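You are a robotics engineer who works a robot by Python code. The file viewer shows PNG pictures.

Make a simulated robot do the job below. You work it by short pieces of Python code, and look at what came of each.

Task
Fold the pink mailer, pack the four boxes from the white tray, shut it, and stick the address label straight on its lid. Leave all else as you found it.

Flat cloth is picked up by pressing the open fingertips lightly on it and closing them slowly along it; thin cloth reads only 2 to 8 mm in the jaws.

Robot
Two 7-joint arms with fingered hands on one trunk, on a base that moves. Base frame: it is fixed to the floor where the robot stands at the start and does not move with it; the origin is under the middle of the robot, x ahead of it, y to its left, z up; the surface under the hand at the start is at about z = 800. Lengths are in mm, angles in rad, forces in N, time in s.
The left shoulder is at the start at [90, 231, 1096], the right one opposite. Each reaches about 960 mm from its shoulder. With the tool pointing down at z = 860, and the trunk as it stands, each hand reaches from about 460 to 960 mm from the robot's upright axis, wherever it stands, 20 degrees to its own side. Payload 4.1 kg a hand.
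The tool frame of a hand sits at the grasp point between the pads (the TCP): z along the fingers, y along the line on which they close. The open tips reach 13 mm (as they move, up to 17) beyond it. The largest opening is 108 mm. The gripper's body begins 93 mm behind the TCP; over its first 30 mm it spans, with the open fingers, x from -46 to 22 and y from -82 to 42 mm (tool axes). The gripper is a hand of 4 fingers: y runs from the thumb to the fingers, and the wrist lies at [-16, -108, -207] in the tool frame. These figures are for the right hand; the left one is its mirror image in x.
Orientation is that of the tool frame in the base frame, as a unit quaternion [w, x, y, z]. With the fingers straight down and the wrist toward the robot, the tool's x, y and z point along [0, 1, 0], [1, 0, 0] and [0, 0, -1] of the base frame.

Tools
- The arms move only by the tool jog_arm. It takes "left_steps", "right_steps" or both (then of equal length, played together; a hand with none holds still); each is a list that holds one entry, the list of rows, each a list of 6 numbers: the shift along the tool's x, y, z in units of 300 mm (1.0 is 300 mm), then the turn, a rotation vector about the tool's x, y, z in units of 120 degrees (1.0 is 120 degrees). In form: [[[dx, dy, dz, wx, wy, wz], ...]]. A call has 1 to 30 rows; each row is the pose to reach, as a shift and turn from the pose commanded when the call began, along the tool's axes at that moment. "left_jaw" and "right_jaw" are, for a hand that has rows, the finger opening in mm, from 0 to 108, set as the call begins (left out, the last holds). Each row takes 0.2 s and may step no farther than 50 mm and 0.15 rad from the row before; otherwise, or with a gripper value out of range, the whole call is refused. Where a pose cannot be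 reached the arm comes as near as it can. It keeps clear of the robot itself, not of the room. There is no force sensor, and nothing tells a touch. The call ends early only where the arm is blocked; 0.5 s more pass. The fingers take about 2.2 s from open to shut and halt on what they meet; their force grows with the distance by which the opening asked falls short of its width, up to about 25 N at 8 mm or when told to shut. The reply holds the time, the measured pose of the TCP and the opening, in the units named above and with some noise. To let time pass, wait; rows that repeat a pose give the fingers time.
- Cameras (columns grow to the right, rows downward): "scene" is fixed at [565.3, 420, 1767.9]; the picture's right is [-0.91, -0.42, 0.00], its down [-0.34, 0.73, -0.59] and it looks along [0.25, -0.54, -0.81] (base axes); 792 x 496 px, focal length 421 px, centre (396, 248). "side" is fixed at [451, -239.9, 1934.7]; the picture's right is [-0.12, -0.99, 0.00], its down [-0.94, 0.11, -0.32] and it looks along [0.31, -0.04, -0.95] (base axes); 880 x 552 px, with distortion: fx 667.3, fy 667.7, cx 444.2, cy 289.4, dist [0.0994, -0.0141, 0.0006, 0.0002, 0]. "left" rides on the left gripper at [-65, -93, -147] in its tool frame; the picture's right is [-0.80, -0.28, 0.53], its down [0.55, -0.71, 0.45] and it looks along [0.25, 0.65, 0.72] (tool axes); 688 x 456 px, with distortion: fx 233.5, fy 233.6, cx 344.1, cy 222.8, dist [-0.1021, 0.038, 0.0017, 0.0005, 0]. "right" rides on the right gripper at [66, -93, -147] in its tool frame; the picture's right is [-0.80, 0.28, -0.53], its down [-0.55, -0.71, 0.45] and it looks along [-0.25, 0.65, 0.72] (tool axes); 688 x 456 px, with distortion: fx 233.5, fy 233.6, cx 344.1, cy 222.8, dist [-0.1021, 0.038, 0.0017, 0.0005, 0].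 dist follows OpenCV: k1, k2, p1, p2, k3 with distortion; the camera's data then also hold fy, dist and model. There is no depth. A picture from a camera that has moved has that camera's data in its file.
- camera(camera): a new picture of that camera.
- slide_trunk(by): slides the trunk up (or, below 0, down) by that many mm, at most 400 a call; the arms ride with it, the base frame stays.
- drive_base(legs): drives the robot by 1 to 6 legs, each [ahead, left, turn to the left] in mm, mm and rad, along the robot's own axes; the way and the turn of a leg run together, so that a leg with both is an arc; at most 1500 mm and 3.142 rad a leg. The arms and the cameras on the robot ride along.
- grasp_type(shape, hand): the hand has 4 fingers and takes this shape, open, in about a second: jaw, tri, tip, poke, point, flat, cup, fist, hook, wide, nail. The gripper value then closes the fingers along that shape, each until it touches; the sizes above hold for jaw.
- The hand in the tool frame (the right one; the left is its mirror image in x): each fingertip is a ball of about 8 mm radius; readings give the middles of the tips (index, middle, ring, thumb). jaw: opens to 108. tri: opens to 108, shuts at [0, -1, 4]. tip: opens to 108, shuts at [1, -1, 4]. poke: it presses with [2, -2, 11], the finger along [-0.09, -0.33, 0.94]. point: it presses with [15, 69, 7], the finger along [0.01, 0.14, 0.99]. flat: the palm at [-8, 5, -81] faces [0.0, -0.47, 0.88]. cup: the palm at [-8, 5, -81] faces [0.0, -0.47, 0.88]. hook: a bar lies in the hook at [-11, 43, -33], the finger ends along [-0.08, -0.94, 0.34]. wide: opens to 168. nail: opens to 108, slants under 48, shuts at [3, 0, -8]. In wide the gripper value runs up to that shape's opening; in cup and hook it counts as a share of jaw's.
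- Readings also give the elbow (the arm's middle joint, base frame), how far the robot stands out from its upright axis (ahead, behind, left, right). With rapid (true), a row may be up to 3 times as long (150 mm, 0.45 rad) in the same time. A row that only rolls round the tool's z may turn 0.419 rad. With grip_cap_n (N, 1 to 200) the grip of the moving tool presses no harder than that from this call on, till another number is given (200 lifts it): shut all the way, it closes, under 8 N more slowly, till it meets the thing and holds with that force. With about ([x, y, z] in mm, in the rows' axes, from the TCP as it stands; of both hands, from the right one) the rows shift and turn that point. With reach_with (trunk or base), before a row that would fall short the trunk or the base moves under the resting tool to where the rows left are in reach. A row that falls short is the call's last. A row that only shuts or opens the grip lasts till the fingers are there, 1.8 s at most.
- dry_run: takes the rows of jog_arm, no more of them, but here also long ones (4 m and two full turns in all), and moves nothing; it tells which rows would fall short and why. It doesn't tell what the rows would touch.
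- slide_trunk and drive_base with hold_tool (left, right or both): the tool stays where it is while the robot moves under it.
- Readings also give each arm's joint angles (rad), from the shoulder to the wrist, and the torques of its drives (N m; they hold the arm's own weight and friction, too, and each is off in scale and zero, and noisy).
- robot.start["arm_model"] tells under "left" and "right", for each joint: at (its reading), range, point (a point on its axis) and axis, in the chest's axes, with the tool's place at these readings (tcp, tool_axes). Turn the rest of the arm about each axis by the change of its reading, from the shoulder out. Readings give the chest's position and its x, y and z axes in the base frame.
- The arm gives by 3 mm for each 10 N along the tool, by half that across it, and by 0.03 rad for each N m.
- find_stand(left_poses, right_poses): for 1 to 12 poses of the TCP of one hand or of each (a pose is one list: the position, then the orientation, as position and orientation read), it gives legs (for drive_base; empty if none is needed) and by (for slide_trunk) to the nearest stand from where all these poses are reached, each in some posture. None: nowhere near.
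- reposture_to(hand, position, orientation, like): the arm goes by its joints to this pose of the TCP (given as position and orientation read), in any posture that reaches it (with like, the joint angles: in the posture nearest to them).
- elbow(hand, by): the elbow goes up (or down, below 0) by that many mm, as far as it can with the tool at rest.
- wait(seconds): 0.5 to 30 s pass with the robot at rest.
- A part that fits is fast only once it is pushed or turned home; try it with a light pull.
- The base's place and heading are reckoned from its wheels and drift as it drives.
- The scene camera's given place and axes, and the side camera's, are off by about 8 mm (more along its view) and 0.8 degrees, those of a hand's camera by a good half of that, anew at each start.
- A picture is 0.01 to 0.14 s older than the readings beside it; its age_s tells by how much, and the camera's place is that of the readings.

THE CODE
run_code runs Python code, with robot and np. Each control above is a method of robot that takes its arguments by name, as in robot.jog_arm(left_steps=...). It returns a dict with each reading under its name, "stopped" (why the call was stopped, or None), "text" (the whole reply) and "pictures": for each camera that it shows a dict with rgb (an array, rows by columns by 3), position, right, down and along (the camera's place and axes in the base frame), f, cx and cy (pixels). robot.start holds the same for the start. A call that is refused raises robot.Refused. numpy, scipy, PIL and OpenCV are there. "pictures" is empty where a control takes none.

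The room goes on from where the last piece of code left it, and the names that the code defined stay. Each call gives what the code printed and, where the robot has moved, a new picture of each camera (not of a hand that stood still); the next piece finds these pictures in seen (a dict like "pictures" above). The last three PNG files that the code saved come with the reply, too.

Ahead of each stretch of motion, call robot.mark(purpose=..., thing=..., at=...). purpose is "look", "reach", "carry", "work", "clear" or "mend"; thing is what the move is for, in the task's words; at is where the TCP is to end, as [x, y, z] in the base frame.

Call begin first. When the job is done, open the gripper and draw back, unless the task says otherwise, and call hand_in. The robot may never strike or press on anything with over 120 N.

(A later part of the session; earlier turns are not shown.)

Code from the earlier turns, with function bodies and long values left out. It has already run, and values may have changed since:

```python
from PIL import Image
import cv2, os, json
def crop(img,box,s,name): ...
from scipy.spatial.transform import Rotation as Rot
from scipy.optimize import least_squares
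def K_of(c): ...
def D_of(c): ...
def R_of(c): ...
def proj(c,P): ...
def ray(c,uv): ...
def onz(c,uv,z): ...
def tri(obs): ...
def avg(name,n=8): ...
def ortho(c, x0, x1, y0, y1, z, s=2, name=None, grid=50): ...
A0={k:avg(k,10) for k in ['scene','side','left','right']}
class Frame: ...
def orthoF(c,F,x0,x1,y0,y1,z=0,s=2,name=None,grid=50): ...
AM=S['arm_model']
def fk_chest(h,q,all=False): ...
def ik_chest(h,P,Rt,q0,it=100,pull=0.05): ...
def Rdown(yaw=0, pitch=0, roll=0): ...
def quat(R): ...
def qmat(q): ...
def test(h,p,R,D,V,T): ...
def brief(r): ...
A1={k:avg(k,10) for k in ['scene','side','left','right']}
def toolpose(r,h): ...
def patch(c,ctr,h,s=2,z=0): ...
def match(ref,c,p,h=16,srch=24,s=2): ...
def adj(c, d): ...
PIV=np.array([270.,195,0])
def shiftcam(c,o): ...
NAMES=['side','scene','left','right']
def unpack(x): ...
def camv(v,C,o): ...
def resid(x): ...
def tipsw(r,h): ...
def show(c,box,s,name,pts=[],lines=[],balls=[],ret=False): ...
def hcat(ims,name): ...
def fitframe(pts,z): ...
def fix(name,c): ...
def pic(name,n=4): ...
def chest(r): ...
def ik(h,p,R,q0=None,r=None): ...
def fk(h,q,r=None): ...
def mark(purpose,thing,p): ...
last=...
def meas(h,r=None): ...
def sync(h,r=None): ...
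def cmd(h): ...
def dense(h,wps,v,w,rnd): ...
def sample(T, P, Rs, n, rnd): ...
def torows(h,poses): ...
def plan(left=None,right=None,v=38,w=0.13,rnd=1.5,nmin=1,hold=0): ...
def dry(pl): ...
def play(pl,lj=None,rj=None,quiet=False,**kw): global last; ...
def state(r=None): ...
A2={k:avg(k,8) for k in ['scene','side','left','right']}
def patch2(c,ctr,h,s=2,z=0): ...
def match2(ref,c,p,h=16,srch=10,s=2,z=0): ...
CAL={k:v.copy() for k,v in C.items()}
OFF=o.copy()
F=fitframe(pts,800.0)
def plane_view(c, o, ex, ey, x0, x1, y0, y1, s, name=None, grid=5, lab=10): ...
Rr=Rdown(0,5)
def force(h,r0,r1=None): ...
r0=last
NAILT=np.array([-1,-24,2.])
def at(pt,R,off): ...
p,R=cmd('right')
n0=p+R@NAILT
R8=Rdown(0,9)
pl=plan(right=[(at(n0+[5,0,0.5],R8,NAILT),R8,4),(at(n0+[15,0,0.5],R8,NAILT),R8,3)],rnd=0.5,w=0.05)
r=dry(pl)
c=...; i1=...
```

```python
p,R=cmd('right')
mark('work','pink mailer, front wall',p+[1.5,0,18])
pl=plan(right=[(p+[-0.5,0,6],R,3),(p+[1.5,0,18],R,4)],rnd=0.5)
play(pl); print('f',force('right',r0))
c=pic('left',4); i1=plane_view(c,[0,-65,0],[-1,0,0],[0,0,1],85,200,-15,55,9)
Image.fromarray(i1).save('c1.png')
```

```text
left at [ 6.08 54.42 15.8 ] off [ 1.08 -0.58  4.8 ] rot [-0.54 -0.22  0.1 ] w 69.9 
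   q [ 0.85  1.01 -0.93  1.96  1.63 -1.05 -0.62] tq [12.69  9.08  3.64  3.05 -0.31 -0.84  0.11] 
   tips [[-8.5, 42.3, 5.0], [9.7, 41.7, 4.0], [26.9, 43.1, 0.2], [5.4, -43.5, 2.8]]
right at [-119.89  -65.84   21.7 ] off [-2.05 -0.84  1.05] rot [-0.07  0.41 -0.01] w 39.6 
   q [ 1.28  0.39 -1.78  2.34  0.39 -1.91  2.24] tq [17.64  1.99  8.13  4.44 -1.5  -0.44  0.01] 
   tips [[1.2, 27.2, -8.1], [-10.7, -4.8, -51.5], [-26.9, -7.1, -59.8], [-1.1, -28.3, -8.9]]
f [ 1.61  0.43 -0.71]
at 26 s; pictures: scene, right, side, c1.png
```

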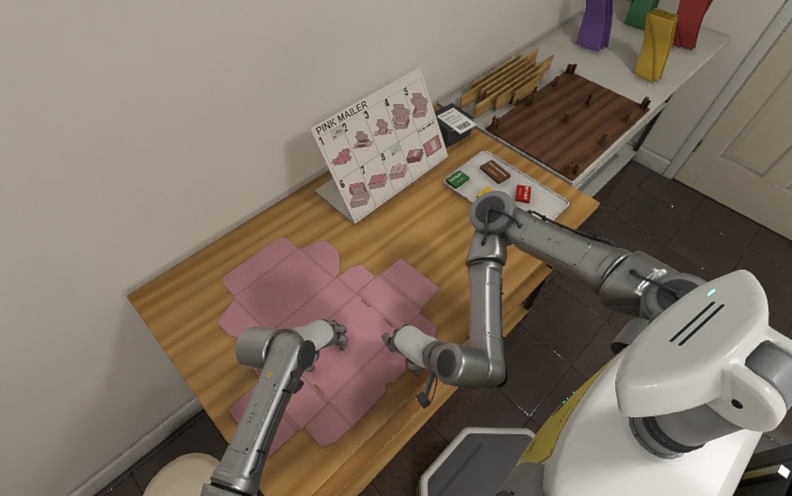

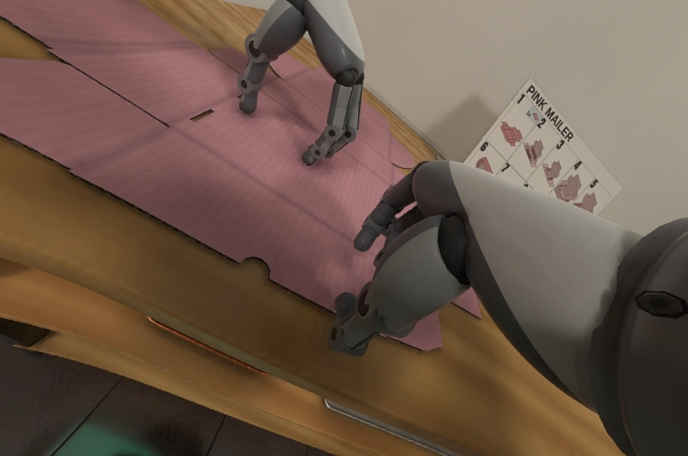

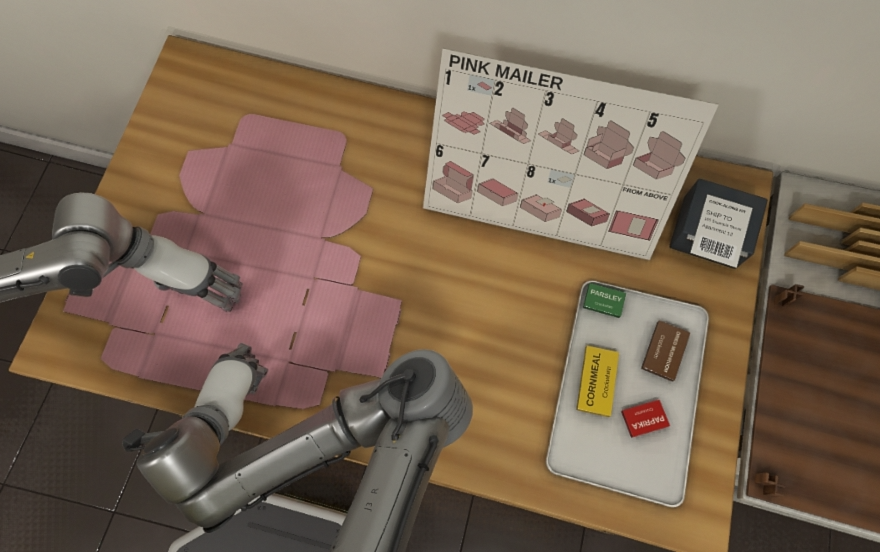

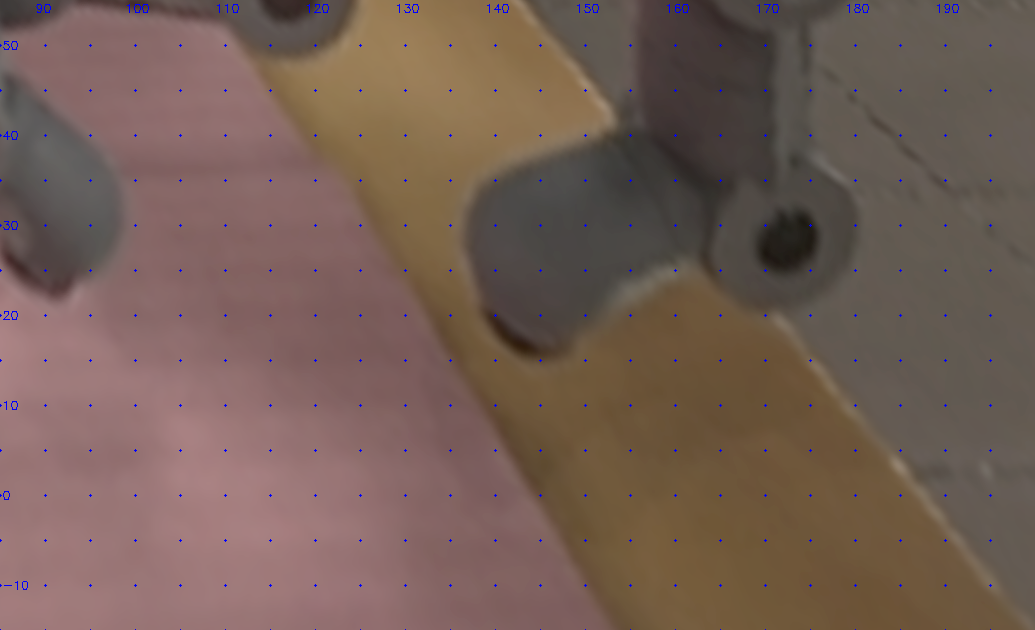

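```python
FT=Frame(F.o.copy(),F.th)   # table frame = the blank's first place
REF=fix('side',A1['side']); REF0=fix('side',A0['side'])
TP=[(40,114),(-40,114),(40,-114),(-40,-114),(71,281),(-70,281),(71,-281),(-70,-281),(78,-189),(-79,-189),(78,189),(-79,189),(155,-114),(156,114),(273,-178),(273,178),(370,-97),(370,97),(301,-108),(301,108),(-139,-186),(139,-186),(139,186),(-140,186),(-149,0)]
def patchF(c,Fr,ctr,h,s=2,z=1.8):
    im=orthoF(c,Fr,ctr[0]-h,ctr[0]+h,ctr[1]-h,ctr[1]+h,z,s,None,0).astype(np.float32)
    return cv2.GaussianBlur(im/(im.mean((0,1))+1),(0,0),1.5)
def track(c,G,idx=None,srch=20,thr=0.85,h=14):
    # G: guess of the blank's frame; returns the fitted frame
    for it in range(2):
        a=[];b=[]
        for i,p in enumerate(TP):
            if idx is not None and i not in idx: continue
            T=patchF(REF if p[0]<100 else REF0,FT,p,h); I=patchF(c,G,p,h+srch)
            res=cv2.matchTemplate(I,T,cv2.TM_CCOEFF_NORMED); _,mx,_,(j,k)=cv2.minMaxLoc(res)
            if mx<thr or min(k,j)==0 or k==res.shape[0]-1 or j==res.shape[1]-1: continue
            dk=0.5*(res[k-1,j]-res[k+1,j])/(res[k-1,j]-2*res[k,j]+res[k+1,j]); dj=0.5*(res[k,j-1]-res[k,j+1])/(res[k,j-1]-2*res[k,j]+res[k,j+1])
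            a.append([*p,0]); b.append(G.w([p[0]-((k+dk)/2-srch),p[1]-((j+dj)/2-srch),0]))
        a=np.array(a,float); b=np.array(b)
        s_=least_squares(lambda x:(Frame([x[0],x[1],800],x[2]).w(a)-b)[:,:2].ravel(),[G.o[0],G.o[1],G.th],loss='cauchy',f_scale=0.7)
        G=Frame([s_.x[0],s_.x[1],800],s_.x[2]); srch=6
    print('n',len(a),'med',np.median(np.abs(s_.fun)).round(2),'in table frame',FT.l(G.o)[:2],np.degrees(G.th-FT.th).round(2))
    return G
cs=pic('side',6); cc=pic('scene',6)
G=track(cs,Frame(FT.o,FT.th+0.05)); track(cc,G)
print('table corners',FT.l(onz(cs,[[9.5,369.5],[168,36]],800)),FT.l(onz(cc,[[127,295]],800)))
print('bin',tri([(cc,[200,455]),(cs,[44,258])]))
print('bin rim at z', [ (z,FT.l(onz(cc,[[200,487]],z))[0,:2],FT.l(onz(cs,[[44,258]],z))[0,:2]) for z in (300,400,500)])
orthoF(cs,FT,-220,520,150,450,0,1.8,'o1.png',grid=20)
p,R=meas('left')
cr=pic('right',4)
i1=plane_view(cr,p+R@[-9,0,0],R[:,1],-R[:,2],-110,90,-20,150,5,grid=10,lab=20)
cl=pic('left',4); p,R=meas('right')
i2=plane_view(cl,p+R@[9,0,0],-R[:,1],-R[:,2],-70,90,-20,150,5,grid=10,lab=20)
hcat([i1,i2],'c1.png')
```

```text
n 20 med 0.18 in table frame [7.47 1.11] 2.43
n 20 med 0.25 in table frame [7.48 0.49] 2.47
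table corners [[-189.12  317.57    0.  ]
 [ 502.04  318.63    0.  ]] [[503.95 318.3    0.  ]]
bin (array([991.33, 439.95, 778.37]), [array([5.2, 3. ]), array([-1.2, -7.1])])
bin rim at z [(300, array([152.17, 506.1 ]), array([112.12, 701.48])), (400, array([116.72, 485.87]), array([ 91.1 , 631.43])), (500, array([ 81.27, 465.64]), array([ 70.08, 561.37]))]
at 26 s; pictures: o1.png, c1.png
```

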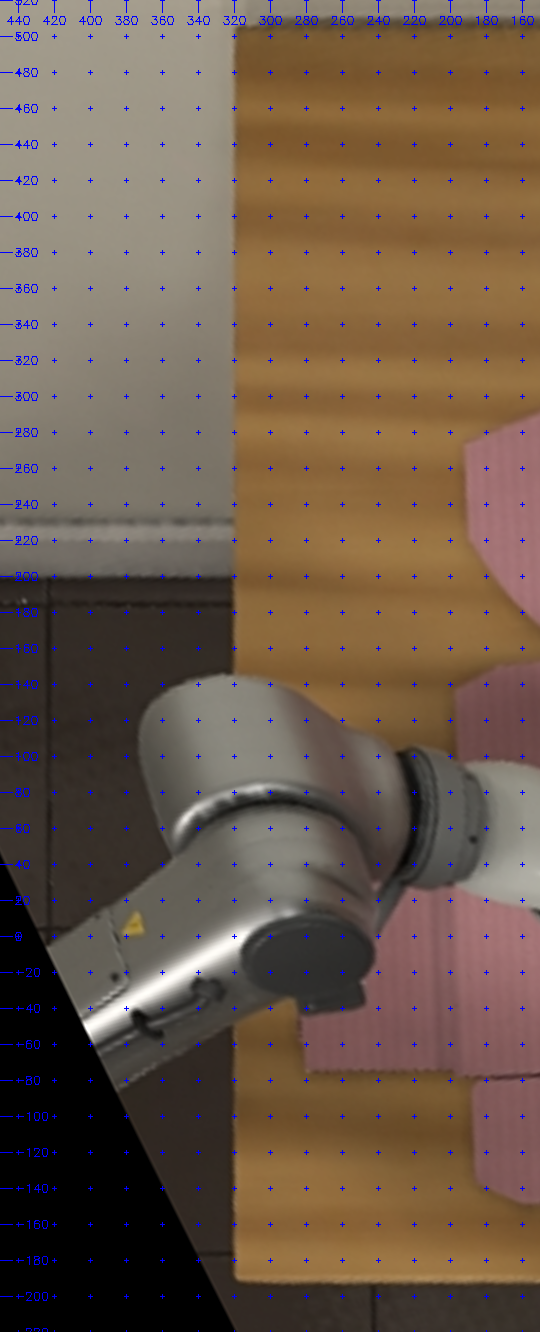

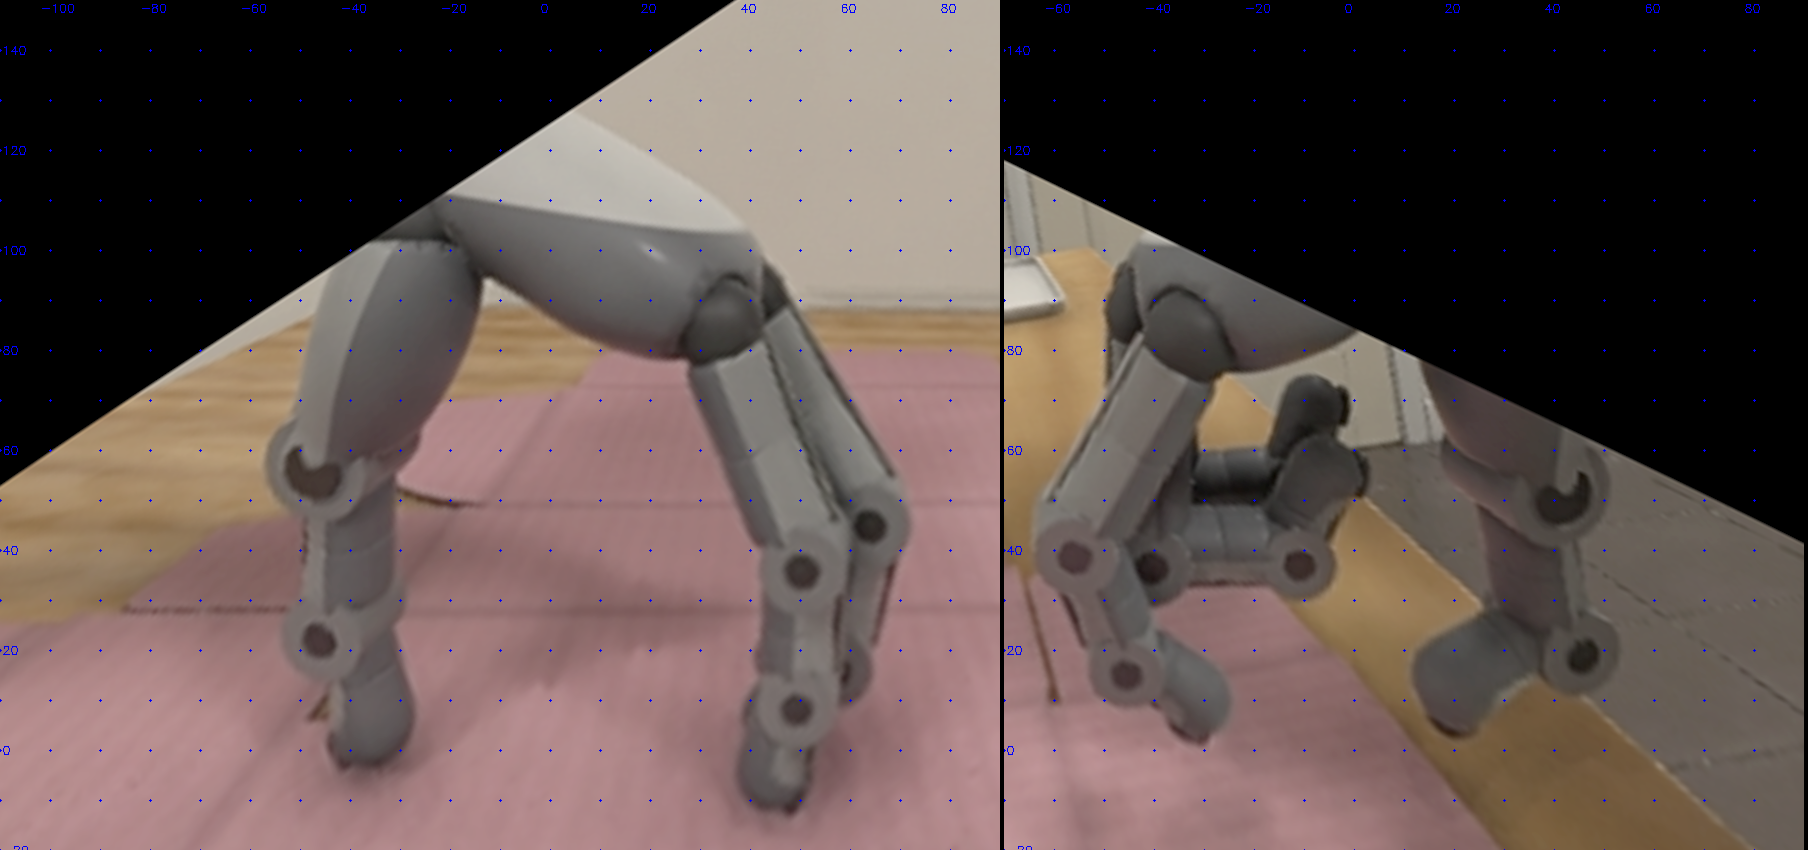

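```python
FD=np.array([0,0.607,0.795]); FD/=np.linalg.norm(FD); FP=np.array([0,-FD[2],FD[1]])
def unit(a): a=np.array(a,float); return a/np.linalg.norm(a)
def Rf(d,palm):
    d=unit(d); p=np.array(palm,float); p=unit(p-d*(p@d))
    return np.c_[d,p,np.cross(d,p)]@np.c_[FD,FP,np.cross(FD,FP)].T
def dirv(az,el):
    az,el=np.radians([az,el]); return np.array([np.cos(az)*np.cos(el),np.sin(az)*np.cos(el),np.sin(el)])
def T_(R=np.eye(3),t=(0,0,0)): M=np.eye(4); M[:3,:3]=R; M[:3,3]=t; return M
def rx(a): return Rot.from_euler('x',a,degrees=True).as_matrix()
def ry(a): return Rot.from_euler('y',a,degrees=True).as_matrix()
def rz(a): return Rot.from_euler('z',a,degrees=True).as_matrix()
def child(P,t,az,ang): return P@T_(rz(az)@ry(-ang),t)   # the panel runs along its own +x, its inner face is +z
EAR=[(0,2.5),(73,2.5),(73,60),(48,74),(0,76)]; DUST=[(0,2),(15,6),(30,16),(53,40),(69,67),(69,119),(0,142)]
ANG=dict(f=0,b=0,fl=0,fr=0,bl=0,br=0,lid=0,tuck=0,dl=0,dr=0,l=0,r=0,l2=0,r2=0)
def panels(**kw):
    a=dict(ANG); a.update(kw); B=T_(t=(0,0,1)); out={}
    rect=lambda L,w,w2=None:[(0,-w),(L,-(w2 or w)),(L,w2 or w),(0,w)]
    out['base']=(B,[(-76,-120),(76,-120),(76,120),(-76,120)])
    fw=child(B,(-76,0,0),180,a['f']); bw=child(B,(76,0,0),0,a['b']); out['f']=(fw,rect(78,117)); out['b']=(bw,rect(78,117))
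    for n,P,s in(('fl',fw,-1),('fr',fw,1),('bl',bw,1),('br',bw,-1)): out[n]=(child(P,(0,117*s,0),90*s,a[n]),[(x,-s*y) for x,y in EAR])
    lid=child(bw,(78,0,0),0,a['lid']); out['lid']=(lid,rect(150,110))
    out['tuck']=(child(lid,(150,0,0),0,a['tuck']),[(0,-105),(58,-105),(69,-99),(73,-85),(73,85),(69,99),(58,105),(0,105)])
    for n,s in(('dl',1),('dr',-1)): out[n]=(child(lid,(0,110*s,0),90*s,a[n]),[(x,-s*y) for x,y in DUST])
    for n,s in(('l',1),('r',-1)):
        ow=child(B,(0,120*s,0),90*s,a[n]); st=child(ow,(78,0,0),0,a[n+'2']/2); iw=child(st,(8,0,0),0,a[n+'2']/2)
        out[n]=(ow,rect(78,77)); out[n+'s']=(st,rect(8,74)); out[n+'i']=(iw,rect(75,74,71))
    return out
def outl(**kw):
    return [F.w((np.c_[np.array(p+p[:1],float),np.zeros(len(p)+1),np.ones(len(p)+1)]@M.T)[:,:3]) for M,p in panels(**kw).values()]
def pdist(M,poly,P):
    Q=(P-M[:3,3])@M[:3,:3]; V=np.array(poly,float); E=np.roll(V,-1,0)-V; D=Q[:,None,:2]-V
    t=np.clip((D*E).sum(-1)/(E*E).sum(-1),0,1); d=np.linalg.norm(D-t[...,None]*E,axis=-1).min(1)
    cr=E[:,0]*D[...,1]-E[:,1]*D[...,0]; ins=(cr>=0).all(1)|(cr<=0).all(1)
    return np.hypot(np.where(ins,0,d),Q[:,2])-1,Q
def handmodel(h,w):
    # balls (centre, radius, name) of the jaw shape at opening w, tool frame
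    s=w/70.; out=[]
    def seg(a,b,r0,r1,n):
        a=np.array(a,float);b=np.array(b,float); k=max(2,int(np.linalg.norm(b-a)/8)+1)
        for t in np.linspace(0,1,k): out.append((a+(b-a)*t,r0+(r1-r0)*t,n))
    for x,xm,dy,z,n in((9,12,0,4,'idx'),(-10,-10,7,4,'mid'),(-28,-32,3,0,'ring')):
        mcp=(xm,33+dy*.5,-86-dy*.5); pip=((x+xm)/2,33+dy+16*s,-37-dy*.6); dip=(x,19+dy*.8+30*s,-10-dy*.4+z-4); tip=(x,8+w/2,z)
        seg(mcp,pip,10,9,n+'1'); seg(pip,dip,9,8,n+'2'); seg(dip,np.array(dip)*.3+np.array(tip)*.7,8,8,n+'3'); out.append((np.array(tip,float),8,n+'T'))
    b=(0,-30,-100); m=(0,-27-15*s,-58); ip=(0,-19-25*s,-25); tip=(1-6*s,-8.5-w/2,3)
    seg(b,m,18,13,'th1'); seg(m,ip,12,10,'th2'); seg(ip,np.array(ip)*.3+np.array(tip)*.7,10,9,'th3'); out.append((np.array(tip,float),8.5,'thT'))
    for x in(6,-12,-32): seg((x,25,-94),(x*.6-5,-40,-130),15,24,'palm')
    seg((-16,-55,-138),(-16,-75,-165),36,36,'flange'); out.append((np.array([-16,-108,-207.]),62,'wrist')); out.append((np.array([66,-95,-150.]),20,'cam'))
    P=np.array([o_[0] for o_ in out]); 
    if h=='left': P[:,0]*=-1
    return P,np.array([o_[1] for o_ in out]),[o_[2] for o_ in out]
def clear(h,p,R,w,lim=10,skip=(),**kw):
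    P,r_,n=handmodel(h,w); P=P@R.T+p; res=[]
    for k,(M,poly) in panels(**kw).items():
        if k in skip: continue
        d,Q=pdist(M,poly,P); d=d-r_; i=d.argmin()
        if d[i]<lim: res.append('%s-%s %.0f%s'%(n[i],k,d[i],'i' if Q[i,2]>0 else 'o'))
    Q=FT.l(F.w(P)); e=np.maximum(np.c_[-191-Q[:,0],Q[:,1]-319.5,Q[:,2]],-1e9); e[:,2]=np.maximum(Q[:,2],-40-Q[:,2])
    d=np.where((e>0).any(1),np.linalg.norm(np.maximum(e,0),axis=1),e.max(1))-r_; i=d.argmin()
    if d[i]<lim: res.append('%s-table %.0f'%(n[i],d[i]))
    return res
Fnow=F
F=Frame(FT.w([-40,236,0]),FT.th)
def backpose(th,r=56):
    t=np.radians(th); k=np.clip(th/125,0,1)
    R=Rf(dirv(-90-5-15*k,20-42*k),[-1,0,-0.5*k*k])
    n=np.array([np.sin(t),0,-np.cos(t)]); c=np.array([76+r*np.cos(t),101,1+r*np.sin(t)])
    P,r_,nm=handmodel('left',0); I=[nm.index(k_) for k_ in('idxT','thT')]; Q=P[I]@R.T
    d=Q@n-r_[I]; p=c-Q[0]; p=p+n*(1-(d-Q[0]@n).min())
    return p,R
def frontpose(th,r=56):
    t=np.radians(th); k=np.clip(th/125,0,1)
    R=Rf(dirv(-90+30+10*k,15-35*k),[-0.4*k*k,0,1])
    n=np.array([-np.sin(t),0,-np.cos(t)]); c=np.array([-76-r*np.cos(t),101,1+r*np.sin(t)])
    P,r_,nm=handmodel('left',0); I=[nm.index(k_) for k_ in('idxT','thT')]; Q=P[I]@R.T
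    d=Q@n-r_[I]; p=c-Q[0]; p=p+n*(1-(d-Q[0]@n).min())
    return p,R
for th in(0,30,60,90,110,125):
    p,R=backpose(th); print('back',th,p,clear('left',p,R,0,b=th), p+R@[16,-108,-207])
for th in(0,30,60,90,110,125):
    p,R=frontpose(th); print('front',th,p,clear('left',p,R,0,f=th,b=90), p+R@[16,-108,-207])
for w,p,y,pi in[(70,(-25,0,14),60,0),(30,(-30,10,14),0,15),(70,(-30,0,14),30,10),(60,(-30,10,14),0,10)]:
    print(w,p,y,pi,[clear('right',np.array(p,float),Rdown(y,pi),w,b=b_,skip=['base']) for b_ in(105,115,125)])
```

```text
back 0 [128.74 105.73 -19.31] ['idxT-b 0o', 'idx2-bl 7o', 'idx2-lid 1o', 'idx2-dl 2o', 'ringT-table 0'] [ 187.23  312.55 -111.91]
back 30 [126.55 107.77  10.76] ['idxT-b -0o', 'thT-bl 4o', 'idx2-lid 10o', 'ringT-table 6'] [200.22 323.43 -42.47]
back 60 [113.79 109.48  33.84] ['thT-b -0o', 'thT-bl 0o'] [202.85 325.64  23.23]
back 90 [ 92.99 110.79  48.96] ['thT-b 0o', 'thT-bl 0o'] [195.64 318.38  82.68]
back 110 [ 74.74 111.39  52.39] ['thT-b -0o', 'thT-bl 0o'] [184.39 308.25 115.55]
back 125 [ 60.46 111.68  50.19] ['thT-b 0o', 'thT-bl 0o'] [173.9  298.07 134.81]
front 0 [-144.18  104.1   -16.07] ['thT-f 0o', 'thT-fl 3o', 'mid2-table -2'] [-264.01  279.64 -114.04]
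front 30 [-142.82  103.24   21.14] ['thT-f -0o', 'thT-fl 4o', 'mid2-table 0'] [-275.66  284.16  -45.12]
front 60 [-123.93  102.22   48.49] ['idxT-f 0o', 'idxT-fl 9o', 'ring2-table 2'] [-266.53  284.71   14.86]
front 90 [-97.12 101.2   60.74] ['idxT-f 0o', 'idx2-fl 4o'] [-245.71  282.01   60.23]
front 110 [-77.46 100.63  60.32] ['mid1-base 4i', 'idx2-f -4o', 'idx1-fl -6o', 'idx1-l 2i'] [-227.53  278.89   82.02]
front 125 [-63.47 100.31  55.4 ] ['mid1-base -1i', 'idx2-f -6o', 'idx1-fl -10o', 'mid1-l -8i', 'palm-ls 9i'] [-213.07  276.13   93.82]
70 (-25, 0, 14) 60 0 [['idxT-table 2'], ['ring1-b 8i', 'wrist-lid -16i', 'wrist-tuck -28i', 'wrist-dr -10i', 'idxT-table 2'], ['ring1-b -3i', 'flange-lid -37i', 'wrist-tuck -52o', 'wrist-dr -20o', 'idxT-table 2']]
30 (-30, 10, 14) 0 15 [['thT-table -3'], ['thT-table -3'], ['mid1-lid 3i', 'thT-table -3']]
70 (-30, 0, 14) 30 10 [['thT-f 3i', 'thT-table -5'], ['thT-f 3i', 'thT-table -5'], ['thT-f 3i', 'ring1-b -1i', 'palm-lid -11i', 'wrist-tuck 5i', 'thT-table -5']]
60 (-30, 10, 14) 0 10 [['thT-f -0i', 'thT-table -4'], ['thT-f -0i', 'thT-table -4'], ['thT-f -0i', 'mid1-b 6i', 'mid1-lid -3i', 'thT-table -4']]
at 26 s; pictures: none, as the robot has not moved
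```

```python
def ikstand(h,p,R,st,q0):
    u,v,hd,T=st; Rb=rz(hd)
    return ik_chest(h,Rb.T@(np.array(p)-[u,v,269+T])-[3,0,0],Rb.T@R,q0,it=40)
def marg(h,q):
    rg=np.array(AM[h]['range']); m=np.minimum(q-rg[:,0],rg[:,1]-q); m[3]=min(q[3]-0.5,2.51-q[3]+0.1); return m.min()
def backpose(th,r=56):
    t=np.radians(th); k=np.clip(th/125,0,1)
    R=Rf(dirv(-88-17*k,14-36*k),[-1,0,-0.5*k*k])
    n=np.array([np.sin(t),0,-np.cos(t)]); c=np.array([76+r*np.cos(t),101,1+r*np.sin(t)])
    P,r_,nm=handmodel('left',0); I=[nm.index(k_) for k_ in('idxT','thT')]; Q=P[I]@R.T
    d=Q@n-r_[I]; p=c-Q[0]; p=p+n*(1-(d-Q[0]@n).min())
    return p,R
UC,VC=-72,236
def tabled(u,v):
    return np.hypot(max(-191-(u+UC),0),max(v+VC-319.5,0))
q0=np.array([1.0,0.8,-1.0,1.7,1.5,-1.1,0.5])
for st in [(-480,0,0),(-480,100,-15),(-480,150,-25),(-500,150,-30),(-470,220,-35),(-520,100,-25),(-520,0,-20)]:
    print(st,'table',round(tabled(*st[:2])))
    for T in(-150,-50):
        s_=''
        for h,(p,R) in [('left',backpose(0)),('left',backpose(90)),('left',backpose(125)),('right',((-55,45,14),Rdown(0)))]:
            q,e,er=ikstand(h,p,R,(*st,T),q0); s_+='%5.2f%s '%(marg(h,q),'!' if e>2 else ' ')
        print('   A',T,s_,ikstand('left',*backpose(90),(*st,T),q0)[0])
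    for T in(0,100):
        s_=''
        for h,(p,R) in [('right',((-135,-30,5),Rdown(0))),('right',((-70,-30,80),Rdown(0))),('left',((10,20,14),Rdown(-90))),('left',((0,260,-10),Rdown(-90,60))),('right',((100,-170,40),Rdown(90))),('right',((0,-30,14),Rdown(90)))]:
            q,e,er=ikstand(h,p,R,(*st,T),q0); s_+='%5.2f%s '%(marg(h,q),'!' if e>2 else ' ')
        print('   B',T,s_)
F=Fnow
```

```text
(-480, 0, 0) table 361
   A -150  0.64   0.56   0.55   0.12!  [ 0.8   0.68 -0.18  1.64  2.14 -1.45  0.51]
   A -50  0.54   0.57   0.59   0.12!  [ 0.69  0.64 -0.25  1.57  2.1  -1.44  0.31]
   B 0  0.06!  0.12!  0.38   0.42   0.66   0.34  
   B 100  0.02!  0.12!  0.48   0.35   0.72   0.44  
(-480, 100, -15) table 361
   A -150  0.81   0.70   0.62   0.12!  [ 0.58  0.82 -0.06  1.91  2.05 -1.24  0.66]
   A -50  0.73   0.76   0.65   0.12!  [ 0.46  0.76 -0.13  1.85  2.02 -1.23  0.46]
   B 0  0.11!  0.12!  0.29   0.59   0.66   0.52  
   B 100  0.12!  0.12!  0.40   0.52   0.74   0.61  
(-480, 150, -25) table 367
   A -150  0.69   0.57   0.50   0.16   [ 0.41  0.93  0.06  2.04  2.02 -1.12  0.73]
   A -50  0.75   0.64   0.53   0.17   [ 0.29  0.85 -0.02  1.97  1.99 -1.11  0.52]
   B 0  0.12!  0.12!  0.24   0.52   0.56   0.69  
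   B 100  0.14   0.16   0.35   0.78   0.63   0.77  
(-500, 150, -30) table 387
   A -150  0.71   0.60   0.53   0.28   [ 0.32  0.96  0.19  2.01  2.05 -1.16  0.71]
   A -50  0.78   0.66   0.56   0.29   [ 0.21  0.87  0.12  1.95  2.01 -1.15  0.5 ]
   B 0  0.12!  0.18   0.23   0.55   0.51   0.78  
   B 100  0.23   0.28   0.34   0.81   0.48   0.83  
(-470, 220, -35) table 377
   A -150  0.56   0.44   0.38   0.20   [ 0.25  1.05  0.11  2.17  1.97 -0.93  0.82]
   A -50  0.75   0.51   0.41   0.21   [ 0.14  0.95  0.03  2.1   1.93 -0.91  0.6 ]
   B 0  0.12!  0.15   0.22   0.40   0.43   0.72  
   B 100  0.19   0.24   0.34   0.66   0.33   0.78  
(-520, 100, -25) table 401
   A -150  0.78   0.71   0.66   0.34   [ 0.42  0.92  0.17  1.87  2.09 -1.29  0.63]
   A -50  0.67   0.73   0.69   0.35   [ 0.31  0.85  0.1   1.81  2.06 -1.28  0.42]
   B 0  0.12!  0.21   0.27   0.53   0.56   0.82  
   B 100  0.27   0.30   0.38   0.46   0.59   0.82  
(-520, 0, -20) table 401
   A -150  0.60   0.54   0.53   0.45   [ 0.43  0.94  0.22  1.74  2.2  -1.47  0.53]
   A -50  0.51   0.56   0.59   0.45   [ 0.33  0.88  0.14  1.67  2.16 -1.45  0.32]
   B 0  0.15   0.27   0.24   0.36   0.68   0.80  
   B 100  0.20   0.35   0.34   0.30   0.75   0.76
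at 26 s; pictures: none, as the robot has not moved
```

```python
F=Frame(FT.w([UC,VC,0]),FT.th)
PL=[('left',backpose(-5)),('left',backpose(90)),('left',backpose(125)),('right',((-55,45,14),Rdown(0))),('right',((-135,-30,5),Rdown(0))),('right',((-70,-30,80),Rdown(0))),('left',((10,20,14),Rdown(-90))),('left',((0,260,-10),Rdown(-90,60))),('left',((0,100,170),Rdown(-90,0))),('left',((-100,170,40),Rdown(-60,0))),('right',((100,-170,40),Rdown(90))),('right',((0,-30,14),Rdown(90)))]
F=Fnow
def teststand(h,p,R,st):
    u,v,hd,T=st; Rb=rz(hd); P=Rb.T@(np.array(p,float)-[u,v,0])+[0,0,800-(T-80)]
    x,y,a=last['robot x, y, heading']; Ra=rz(np.degrees(a))
    r=robot.find_stand(**{h+'_poses':[[float(z) for z in Ra@P+[x,y,0]]+quat(Ra@Rb.T@R)]})
    return r['legs']==[] and r['by']==0
for st in [(-530,50,-25),(-540,50,-25),(-540,100,-30),(-550,80,-30),(-520,100,-30)]:
    for T in(0,40,80):
        s_=''
        for h,(p,R) in PL:
            q,e,er=ikstand(h,p,R,(*st,T),q0); s_+='%5.2f%s%s '%(marg(h,q),'!' if e>2 else ' ',' ' if T==40 or teststand(h,p,R,(*st,T)) else '*')
        print(st,T,s_)
```

```text
(-530, 50, -25) 0  0.52 *  0.63    0.68    0.49    0.16    0.29    0.25    0.43    0.22    0.12!*  0.60 *  0.78   
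(-530, 50, -25) 40  0.47    0.62    0.69    0.49    0.22    0.32    0.28    0.41    0.19    0.12!   0.63    0.76   
(-530, 50, -25) 80  0.41 *  0.61 *  0.69    0.46    0.30    0.35    0.33    0.38    0.17    0.12!   0.61 *  0.74   
(-540, 50, -25) 0  0.51 *  0.61    0.66    0.52    0.19    0.32    0.28    0.43    0.25    0.12!   0.58 *  0.77   
(-540, 50, -25) 40  0.45    0.61    0.67    0.50    0.25    0.35    0.31    0.40    0.22    0.12!   0.58    0.74   
(-540, 50, -25) 80  0.39 *  0.60 *  0.68    0.48    0.32    0.38    0.35    0.38    0.20    0.12!   0.53 *  0.72 * 
(-540, 100, -30) 0  0.58 *  0.69    0.75    0.51    0.20    0.34    0.27    0.50    0.21    0.12!*  0.34 *  0.73 * 
(-540, 100, -30) 40  0.53    0.69    0.76    0.54    0.26    0.36    0.30    0.47    0.18    0.12!   0.30    0.71   
(-540, 100, -30) 80  0.47 *  0.68    0.76    0.53    0.33    0.40    0.35    0.45    0.16    0.12!   0.22 *  0.69 * 
(-550, 80, -30) 0  0.54 *  0.65    0.70    0.57    0.25    0.39    0.28    0.45    0.24    0.12!*  0.26 *  0.68 * 
(-550, 80, -30) 40  0.48    0.64    0.71    0.56    0.30    0.41    0.31    0.43    0.21    0.12!   0.21    0.66   
(-550, 80, -30) 80  0.42 *  0.63 *  0.71    0.54    0.37    0.45    0.35    0.41    0.19    0.12!   0.11 *  0.63 * 
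(-520, 100, -30) 0  0.61 *  0.73    0.68    0.45    0.14    0.28    0.21    0.50    0.15    0.12!*  0.53 *  0.77   
(-520, 100, -30) 40  0.55    0.72    0.73    0.49    0.20    0.30    0.25    0.73    0.12    0.12!   0.50    0.75   
(-520, 100, -30) 80  0.50 *  0.71    0.79    0.49    0.27    0.34    0.29    0.71    0.12!   0.12!*  0.45 *  0.73 *
at 26 s; pictures: scene, side
```

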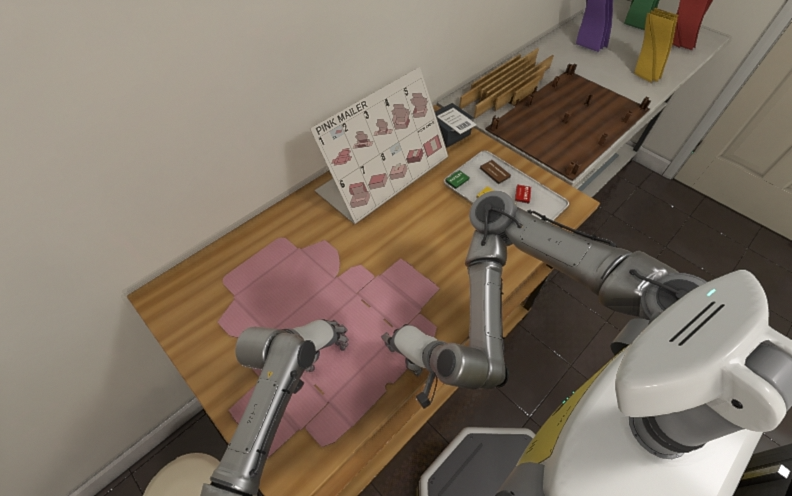

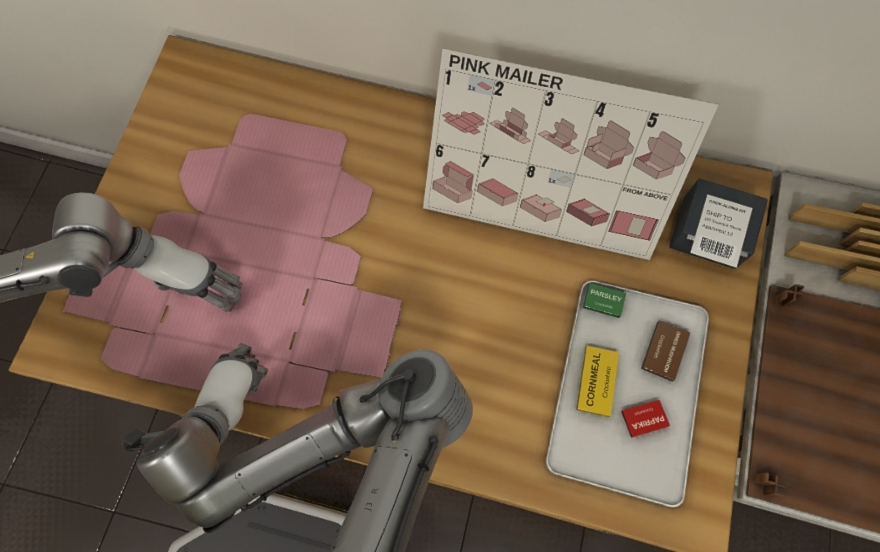

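```python
F=FT
def drive_to(u,v,hd,**kw):
    global last
    x,y,a=last['robot x, y, heading']; tgt=FT.w([u,v,0])[:2]; th=FT.th+np.radians(hd)-a
    d=(rz(-np.degrees(a))@np.r_[tgt-[x,y],0]); d=rz(-np.degrees(th)/2)@d*((th/2)/np.sin(th/2) if abs(th)>1e-6 else 1)
    r=robot.drive_base(legs=[[float(d[0]),float(d[1]),float(th)]],**kw); last=r
    print(r['stopped'],FT.l([*r['robot x, y, heading'][:2],0]),np.degrees(r['robot x, y, heading'][2]-FT.th)); return r
mark('mend','pink mailer',[-80,-110,80])
pl=plan(left=[([5,55,50],None,20),([20,110,100],Rdown(-90))],right=[([-115,-65,50],Rdown(0,5),20),([-80,-130,80],Rdown(10))],rnd=1.5)
r=dry(pl)
if 'short' not in r['text']:
    play(pl,lj=0,quiet=True)
    last=robot.grasp_type(shape='jaw',hand='right')
    mark('reach','pink mailer',[-80,60,80])
    drive_to(-607,256,-18); sync('left'); sync('right'); state()
```

```text
rows 6 every row is in reach
left fingertips at the last pose, as now bent (base frame): [[871.0, 157.0, 893.0], [888.0, 151.0, 894.0], [904.0, 144.0, 898.0], [914.0, 232.0, 895.0]]
right fingertips at the last pose, as now bent (base frame): [[740.0, 1.0, 887.0], [708.0, -4.0, 931.0], [702.0, -20.0, 940.0], [686.0, 10.0, 889.0]]
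None [-609.6   262.05 -800.  ] -17.843933595265923
left at [ 12.09 294.23  97.6 ] off [0. 0. 0.] rot [0. 0. 0.] w 0.0 
   q [ 0.93  1.14 -0.81  1.94  1.84 -1.18 -0.69] tq [19.34 11.21  9.71  2.61 -0.37  0.4   0.24] 
   tips [[-8.6, 7.1, 5.5], [10.5, -0.4, 0.0], [26.5, 5.0, 0.3], [-3.2, 1.1, 1.5]]
right at [-154.03   96.43   80.4 ] off [0. 0. 0.] rot [0. 0. 0.] w 104.4 
   q [ 1.36  0.74 -1.62  2.46  0.6  -1.57  1.92] tq [18.4   4.09  8.97  3.53 -1.5  -0.17  0.01] 
   tips [[8.7, 61.4, 3.8], [-9.7, 60.7, 4.6], [-27.2, 62.7, -0.3], [-7.5, -60.8, 2.2]]
at 32 s; pictures: scene, right, left, side
```

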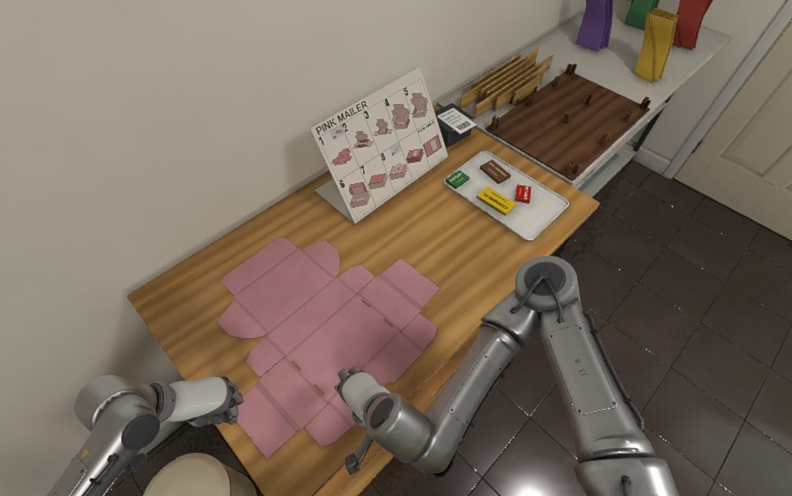

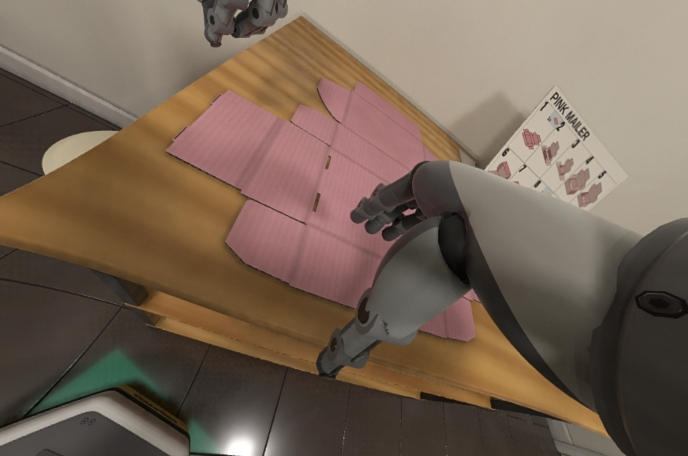

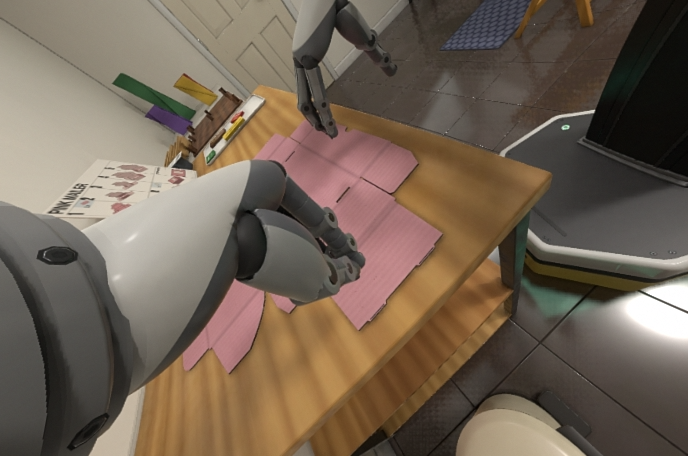

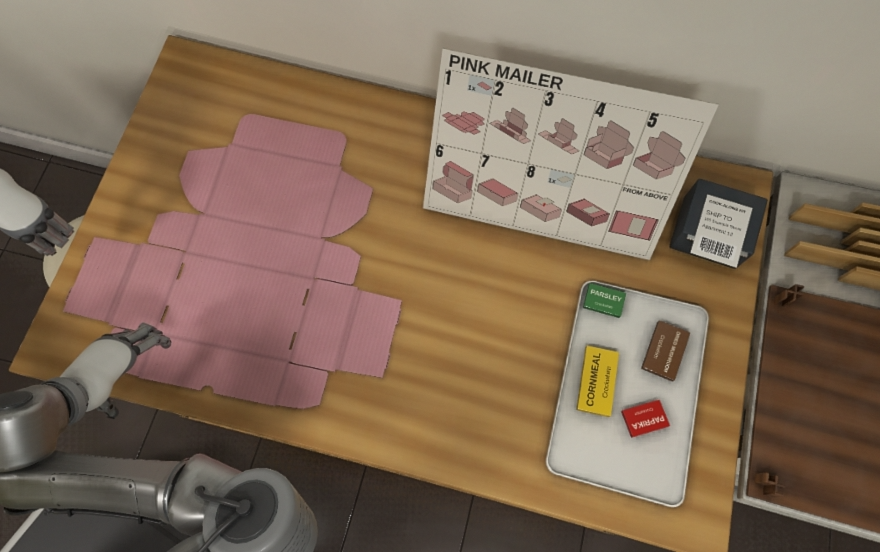

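```python
FT0=Frame(FT.o.copy(),FT.th); DR=np.eye(4)
def fix(name,c):
    c=adj(c,CAL[name])
    if name in('side','scene'):
        c=shiftcam(c,OFF); c['position']=DR[:3,:3]@c['position']+DR[:3,3]
        for k in['right','down','along']: c[k]=DR[:3,:3]@c[k]
    return c
def track(c,G,idx=None,srch=20,thr=0.85,h=14,ret=False):
    for it in range(2):
        a=[];b=[]
        for i,p in enumerate(TP):
            if idx is not None and i not in idx: continue
            T=patchF(REF if p[0]<100 else REF0,FT0,p,h); I=patchF(c,G,p,h+srch)
            res=cv2.matchTemplate(I,T,cv2.TM_CCOEFF_NORMED); _,mx,_,(j,k)=cv2.minMaxLoc(res)
            if mx<thr or min(k,j)==0 or k==res.shape[0]-1 or j==res.shape[1]-1: continue
            dk=0.5*(res[k-1,j]-res[k+1,j])/(res[k-1,j]-2*res[k,j]+res[k+1,j]); dj=0.5*(res[k,j-1]-res[k,j+1])/(res[k,j-1]-2*res[k,j]+res[k,j+1])
            a.append([*p,0]); b.append(G.w([p[0]-((k+dk)/2-srch),p[1]-((j+dj)/2-srch),0]))
        if len(a)<2: print('too few'); return G
        a=np.array(a,float); b=np.array(b)
        s_=least_squares(lambda x:(Frame([x[0],x[1],800],x[2]).w(a)-b)[:,:2].ravel(),[G.o[0],G.o[1],G.th],loss='cauchy',f_scale=0.7)
        G=Frame([s_.x[0],s_.x[1],800],s_.x[2]); srch=6
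    print('n',len(a),'med',np.median(np.abs(s_.fun)).round(2),'in table frame',FT.l(G.o)[:2],np.degrees(G.th-FT.th).round(2))
    return G
c4={k:pic(k,6) for k in NAMES}
Gs={k:track(c4[k],G) for k in NAMES}
```

```text
n 23 med 0.16 in table frame [7.56 1.11] 2.41
n 23 med 0.26 in table frame [7.65 0.66] 2.41
n 12 med 0.8 in table frame [8.23 3.49] 2.65
n 14 med 0.94 in table frame [10.77  8.04] 2.5
at 32 s; pictures: none, as the robot has not moved
```

```python
RAW={k:avg(k,8) for k in NAMES}
# data set: (camera name, raw camera, stand, blank pose index, [(feature, pixel)])
def feats(name,raw,G,thr=0.85,srch=14,cfix=None):
    c=cfix or fix(name,raw); out=[]; H,W=c['rgb'].shape[:2]
    for i,p in enumerate(TP):
        uv=proj(c,G.w([*p,1.8]))
        if not(10<uv[0]<W-10 and 10<uv[1]<H-10): continue
        T=patchF(REF if p[0]<100 else REF0,FT0,p,14); I=patchF(c,G,p,14+srch)
        res=cv2.matchTemplate(I,T,cv2.TM_CCOEFF_NORMED); _,mx,_,(j,k)=cv2.minMaxLoc(res)
        if mx<thr or min(k,j)==0 or k==res.shape[0]-1 or j==res.shape[1]-1: continue
        dk=0.5*(res[k-1,j]-res[k+1,j])/(res[k-1,j]-2*res[k,j]+res[k+1,j]); dj=0.5*(res[k,j-1]-res[k,j+1])/(res[k,j-1]-2*res[k,j]+res[k,j+1])
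        out.append((i,proj(c,G.w([p[0]-((k+dk)/2-srch),p[1]-((j+dj)/2-srch),1.8]))))
    return out
DS=[]
for n,raw,st in [('side',A0['side'],0),('side',A1['side'],0),('scene',A0['scene'],0),('scene',A1['scene'],0),('left',A0['left'],0),('right',A0['right'],0),('left',A1['left'],1),('right',A1['right'],1),('left',A2['left'],1),('right',A2['right'],1)]:
    cf=adj(raw,CAL[n]); cf=shiftcam(cf,OFF) if st==0 else cf
    DS.append((n,raw,st,0,feats(n,raw,FT0,0.8,cfix=cf)))
for n in NAMES: DS.append((n,RAW[n],0 if n in('side','scene') else 2,1,feats(n,RAW[n],Gs[n],0.8)))
print([len(d[4]) for d in DS])
HV=[i for i,d in enumerate(DS) if d[0] in('left','right')]
TPa=np.c_[np.array(TP,float),np.zeros(len(TP))]
def unp(x):
    return {n:x[6*i:6*i+6] for i,n in enumerate(NAMES)},x[24:27],x[27:30],x[30],x[31:37].reshape(2,3),x[37:39],x[39:].reshape(-1,6)
def res2(x):
    C,o0,o2,z,B,sc,nz=unp(x); r=[]
    for i,(n,raw,st,b,ob) in enumerate(DS):
        c=adj(raw,C[n]+(nz[HV.index(i)] if i in HV else 0))
        if st==0: c=shiftcam(c,o0)
        if st==2: c=shiftcam(c,o2)
        P=Frame([B[b,0],B[b,1],z],B[b,2]).w(TPa[[k for k,_ in ob]]*[1+sc[0],1+sc[1],1])
        s=np.maximum(0.3,0.5*c['f']/np.linalg.norm(P-c['position'],axis=1))
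        r+=list(((proj(c,P)-np.array([u for _,u in ob]))/s[:,None]).ravel())
    for n in NAMES:
        sp,sa=((np.array([6,6,10]),0.6) if n in('side','scene') else (np.array([3,3,4]),0.35))
        r+=list(C[n][:3]/sp)+list(C[n][3:]/sa)
    r+=list(o0/[8,8,.6])+list(o2/[8,8,.6])+[(z-801.8)/0.5]+list(sc/0.01)+list((nz/[.6,.6,.6,.1,.1,.1]).ravel())
    return np.array(r)
x0=np.r_[np.concatenate([CAL[n] for n in NAMES]),OFF,0,0,0,801.8,FT0.o[:2],FT0.th,G.o[:2],G.th,0,0,np.zeros(6*len(HV))]
s2=least_squares(res2,x0,loss='soft_l1',x_scale='jac'); C2,o0,o2,z2,B2,sc,nz=unp(s2.x)
print(C2,o0,o2,z2,B2,sc,nz,np.sqrt(np.mean(s2.fun**2)),sep='\n')
```

```text
[23, 21, 24, 13, 15, 12, 14, 8, 8, 11, 23, 23, 13, 15]
{'side': array([-3.21, -5.64,  3.43, -0.14, -0.09, -0.17]), 'scene': array([ 0.89, -0.66, -0.25, -0.11,  0.74, -0.16]), 'left': array([ 0.94, -0.48,  2.69,  0.13, -0.14,  0.05]), 'right': array([-2.67, -0.71,  3.98,  0.39, -0.5 ,  0.04])}
[0.9  4.4  0.39]
[-1.84 -3.85 -0.17]
801.8809125493123
[[835.7   98.57  -0.36]
 [843.11  96.91  -0.32]]
[-0. -0.]
[[ 0.    0.1  -0.02  0.    0.04 -0.11]
 [ 0.2  -0.14 -0.15 -0.06 -0.05  0.06]
 [ 0.07  0.    0.07 -0.03 -0.05 -0.01]
 [ 0.14 -0.07 -0.35  0.06 -0.05  0.05]
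 [-0.8  -0.76 -0.34  0.06 -0.03  0.11]
 [-0.27 -0.19 -0.03  0.09  0.03 -0.07]
 [ 0.67  0.44  0.36 -0.01  0.03  0.01]
 [-0.16  0.45  1.3  -0.05  0.04 -0.04]]
0.8096687135804872
at 32 s; pictures: none, as the robot has not moved
```

```python
CAL={k:v.copy() for k,v in C2.items()}; OFF=o0.copy()
def shiftM(o): return T_(rz(o[2]),PIV+[o[0],o[1],0]-rz(o[2])@PIV)
DR=np.linalg.inv(shiftM(o2))
def mvF(M,Fr): return Frame(M[:3,:3]@Fr.o+M[:3,3],Fr.th+np.arctan2(M[1,0],M[0,0]))
FT=mvF(DR,Frame([*B2[0,:2],800],B2[0,2])); G=mvF(DR,Frame([*B2[1,:2],800],B2[1,2]))
print(FT.l(G.o),np.degrees(G.th-FT.th))
F=G
FG=Frame(FT.w([UC,VC,0]),FT.th)   # where the blank is to go
def conv(p,R,A,B): return B.l(A.w(p)),B.R.T@A.R@R
HOLD=np.array([-52,42,0.])
pb,Rb=backpose(-8)
pre=conv(pb+[25,75,5],Rb,FG,F); print(pre[0])
pl=plan(right=[(HOLD+[-10,5,45],Rdown(0,1)),(HOLD+[0,0,22],None,14),(HOLD+[0,0,10.5],None,5)],
        left=[([70,400,80],Rf(dirv(-95,-25),[-1,0,-0.8])),pre],rnd=2)
r=dry(pl)
for h in pl:
    q=np.array(last[h+'_joint angles'])
    for p,R in pl[h][::3]+pl[h][-1:]:
        q,e,er=ik(h,p,R,q); print(h,p,q,round(e),clear(h,p,R,70 if h=='right' else 6,lim=5))
```

```text
[7.51 1.07 0.  ] 2.402537955149972
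[ 88.88 413.05 -21.35]
rows 19 left hand would fall short: row 18, 19 (row 18: the arm is stretched; short by 5.0 mm and 0.035 rad; the last pose is in reach with the trunk moved by -150.0 mm; with reach_with the robot looks for a place from which the rows are in reach)
left fingertips at the last pose, as now bent (base frame): [[1059.0, 461.0, 790.0], [1058.0, 465.0, 769.0], [1059.0, 457.0, 754.0], [1059.0, 467.0, 783.0]]
right fingertips at the last pose, as now bent (base frame): [[869.0, 149.0, 807.0], [863.0, 131.0, 807.0], [858.0, 114.0, 811.0], [748.0, 172.0, 807.0]]
left [ 19.76 289.93  97.14] [ 0.91  1.12 -0.79  1.91  1.84 -1.2  -0.69] 0 []
left [ 34.25 321.68  92.19] [ 0.72  1.07 -0.53  1.78  1.92 -1.29 -0.57] 0 []
left [ 50.1  356.4   86.79] [ 0.56  1.   -0.29  1.64  1.96 -1.36 -0.4 ] 0 []
left [ 65.9  390.96  81.19] [ 0.44  0.93 -0.09  1.54  1.96 -1.39 -0.2 ] 0 []
left [ 75.83 404.03  48.72] [ 0.42  0.77  0.07  1.27  2.03 -1.52 -0.17] 0 []
left [ 83.66 409.44   6.68] [ 0.5   0.61  0.23  0.83  2.05 -1.71 -0.22] 0 []
left [ 88.88 413.05 -21.35] [ 0.72  0.57  0.72  0.23  1.61 -1.94 -0.37] 11 []
left [ 88.88 413.05 -21.35] [ 0.72  0.57  0.72  0.23  1.61 -1.94 -0.37] 11 []
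right [-153.3    95.28   79.13] [ 1.35  0.75 -1.61  2.44  0.59 -1.55  1.89] 0 []
right [-116.77   75.96   65.47] [ 1.23  0.78 -1.51  2.32  0.55 -1.45  1.67] 0 []
right [-76.83  54.84  50.54] [ 1.14  0.78 -1.4   2.19  0.55 -1.32  1.44] 0 []
right [-57.69  44.84  35.09] [ 1.08  0.76 -1.36  2.11  0.54 -1.27  1.34] 0 []
right [-52.15  42.07  21.14] [ 1.04  0.74 -1.34  2.07  0.51 -1.25  1.31] 0 []
right [-52.    42.    14.67] [ 1.02  0.73 -1.33  2.06  0.5  -1.25  1.3 ] 0 ['idxT-base 1i', 'thT-f 0i', 'thT-table 2']
right [-52.   42.   10.5] [ 1.01  0.73 -1.33  2.05  0.49 -1.25  1.29] 0 ['idxT-base -3i', 'thT-f -4i', 'thT-table -2']
right [-52.   42.   10.5] [ 1.01  0.73 -1.33  2.05  0.49 -1.25  1.29] 0 ['idxT-base -3i', 'thT-f -4i', 'thT-table -2']
at 32 s; pictures: scene, side
```

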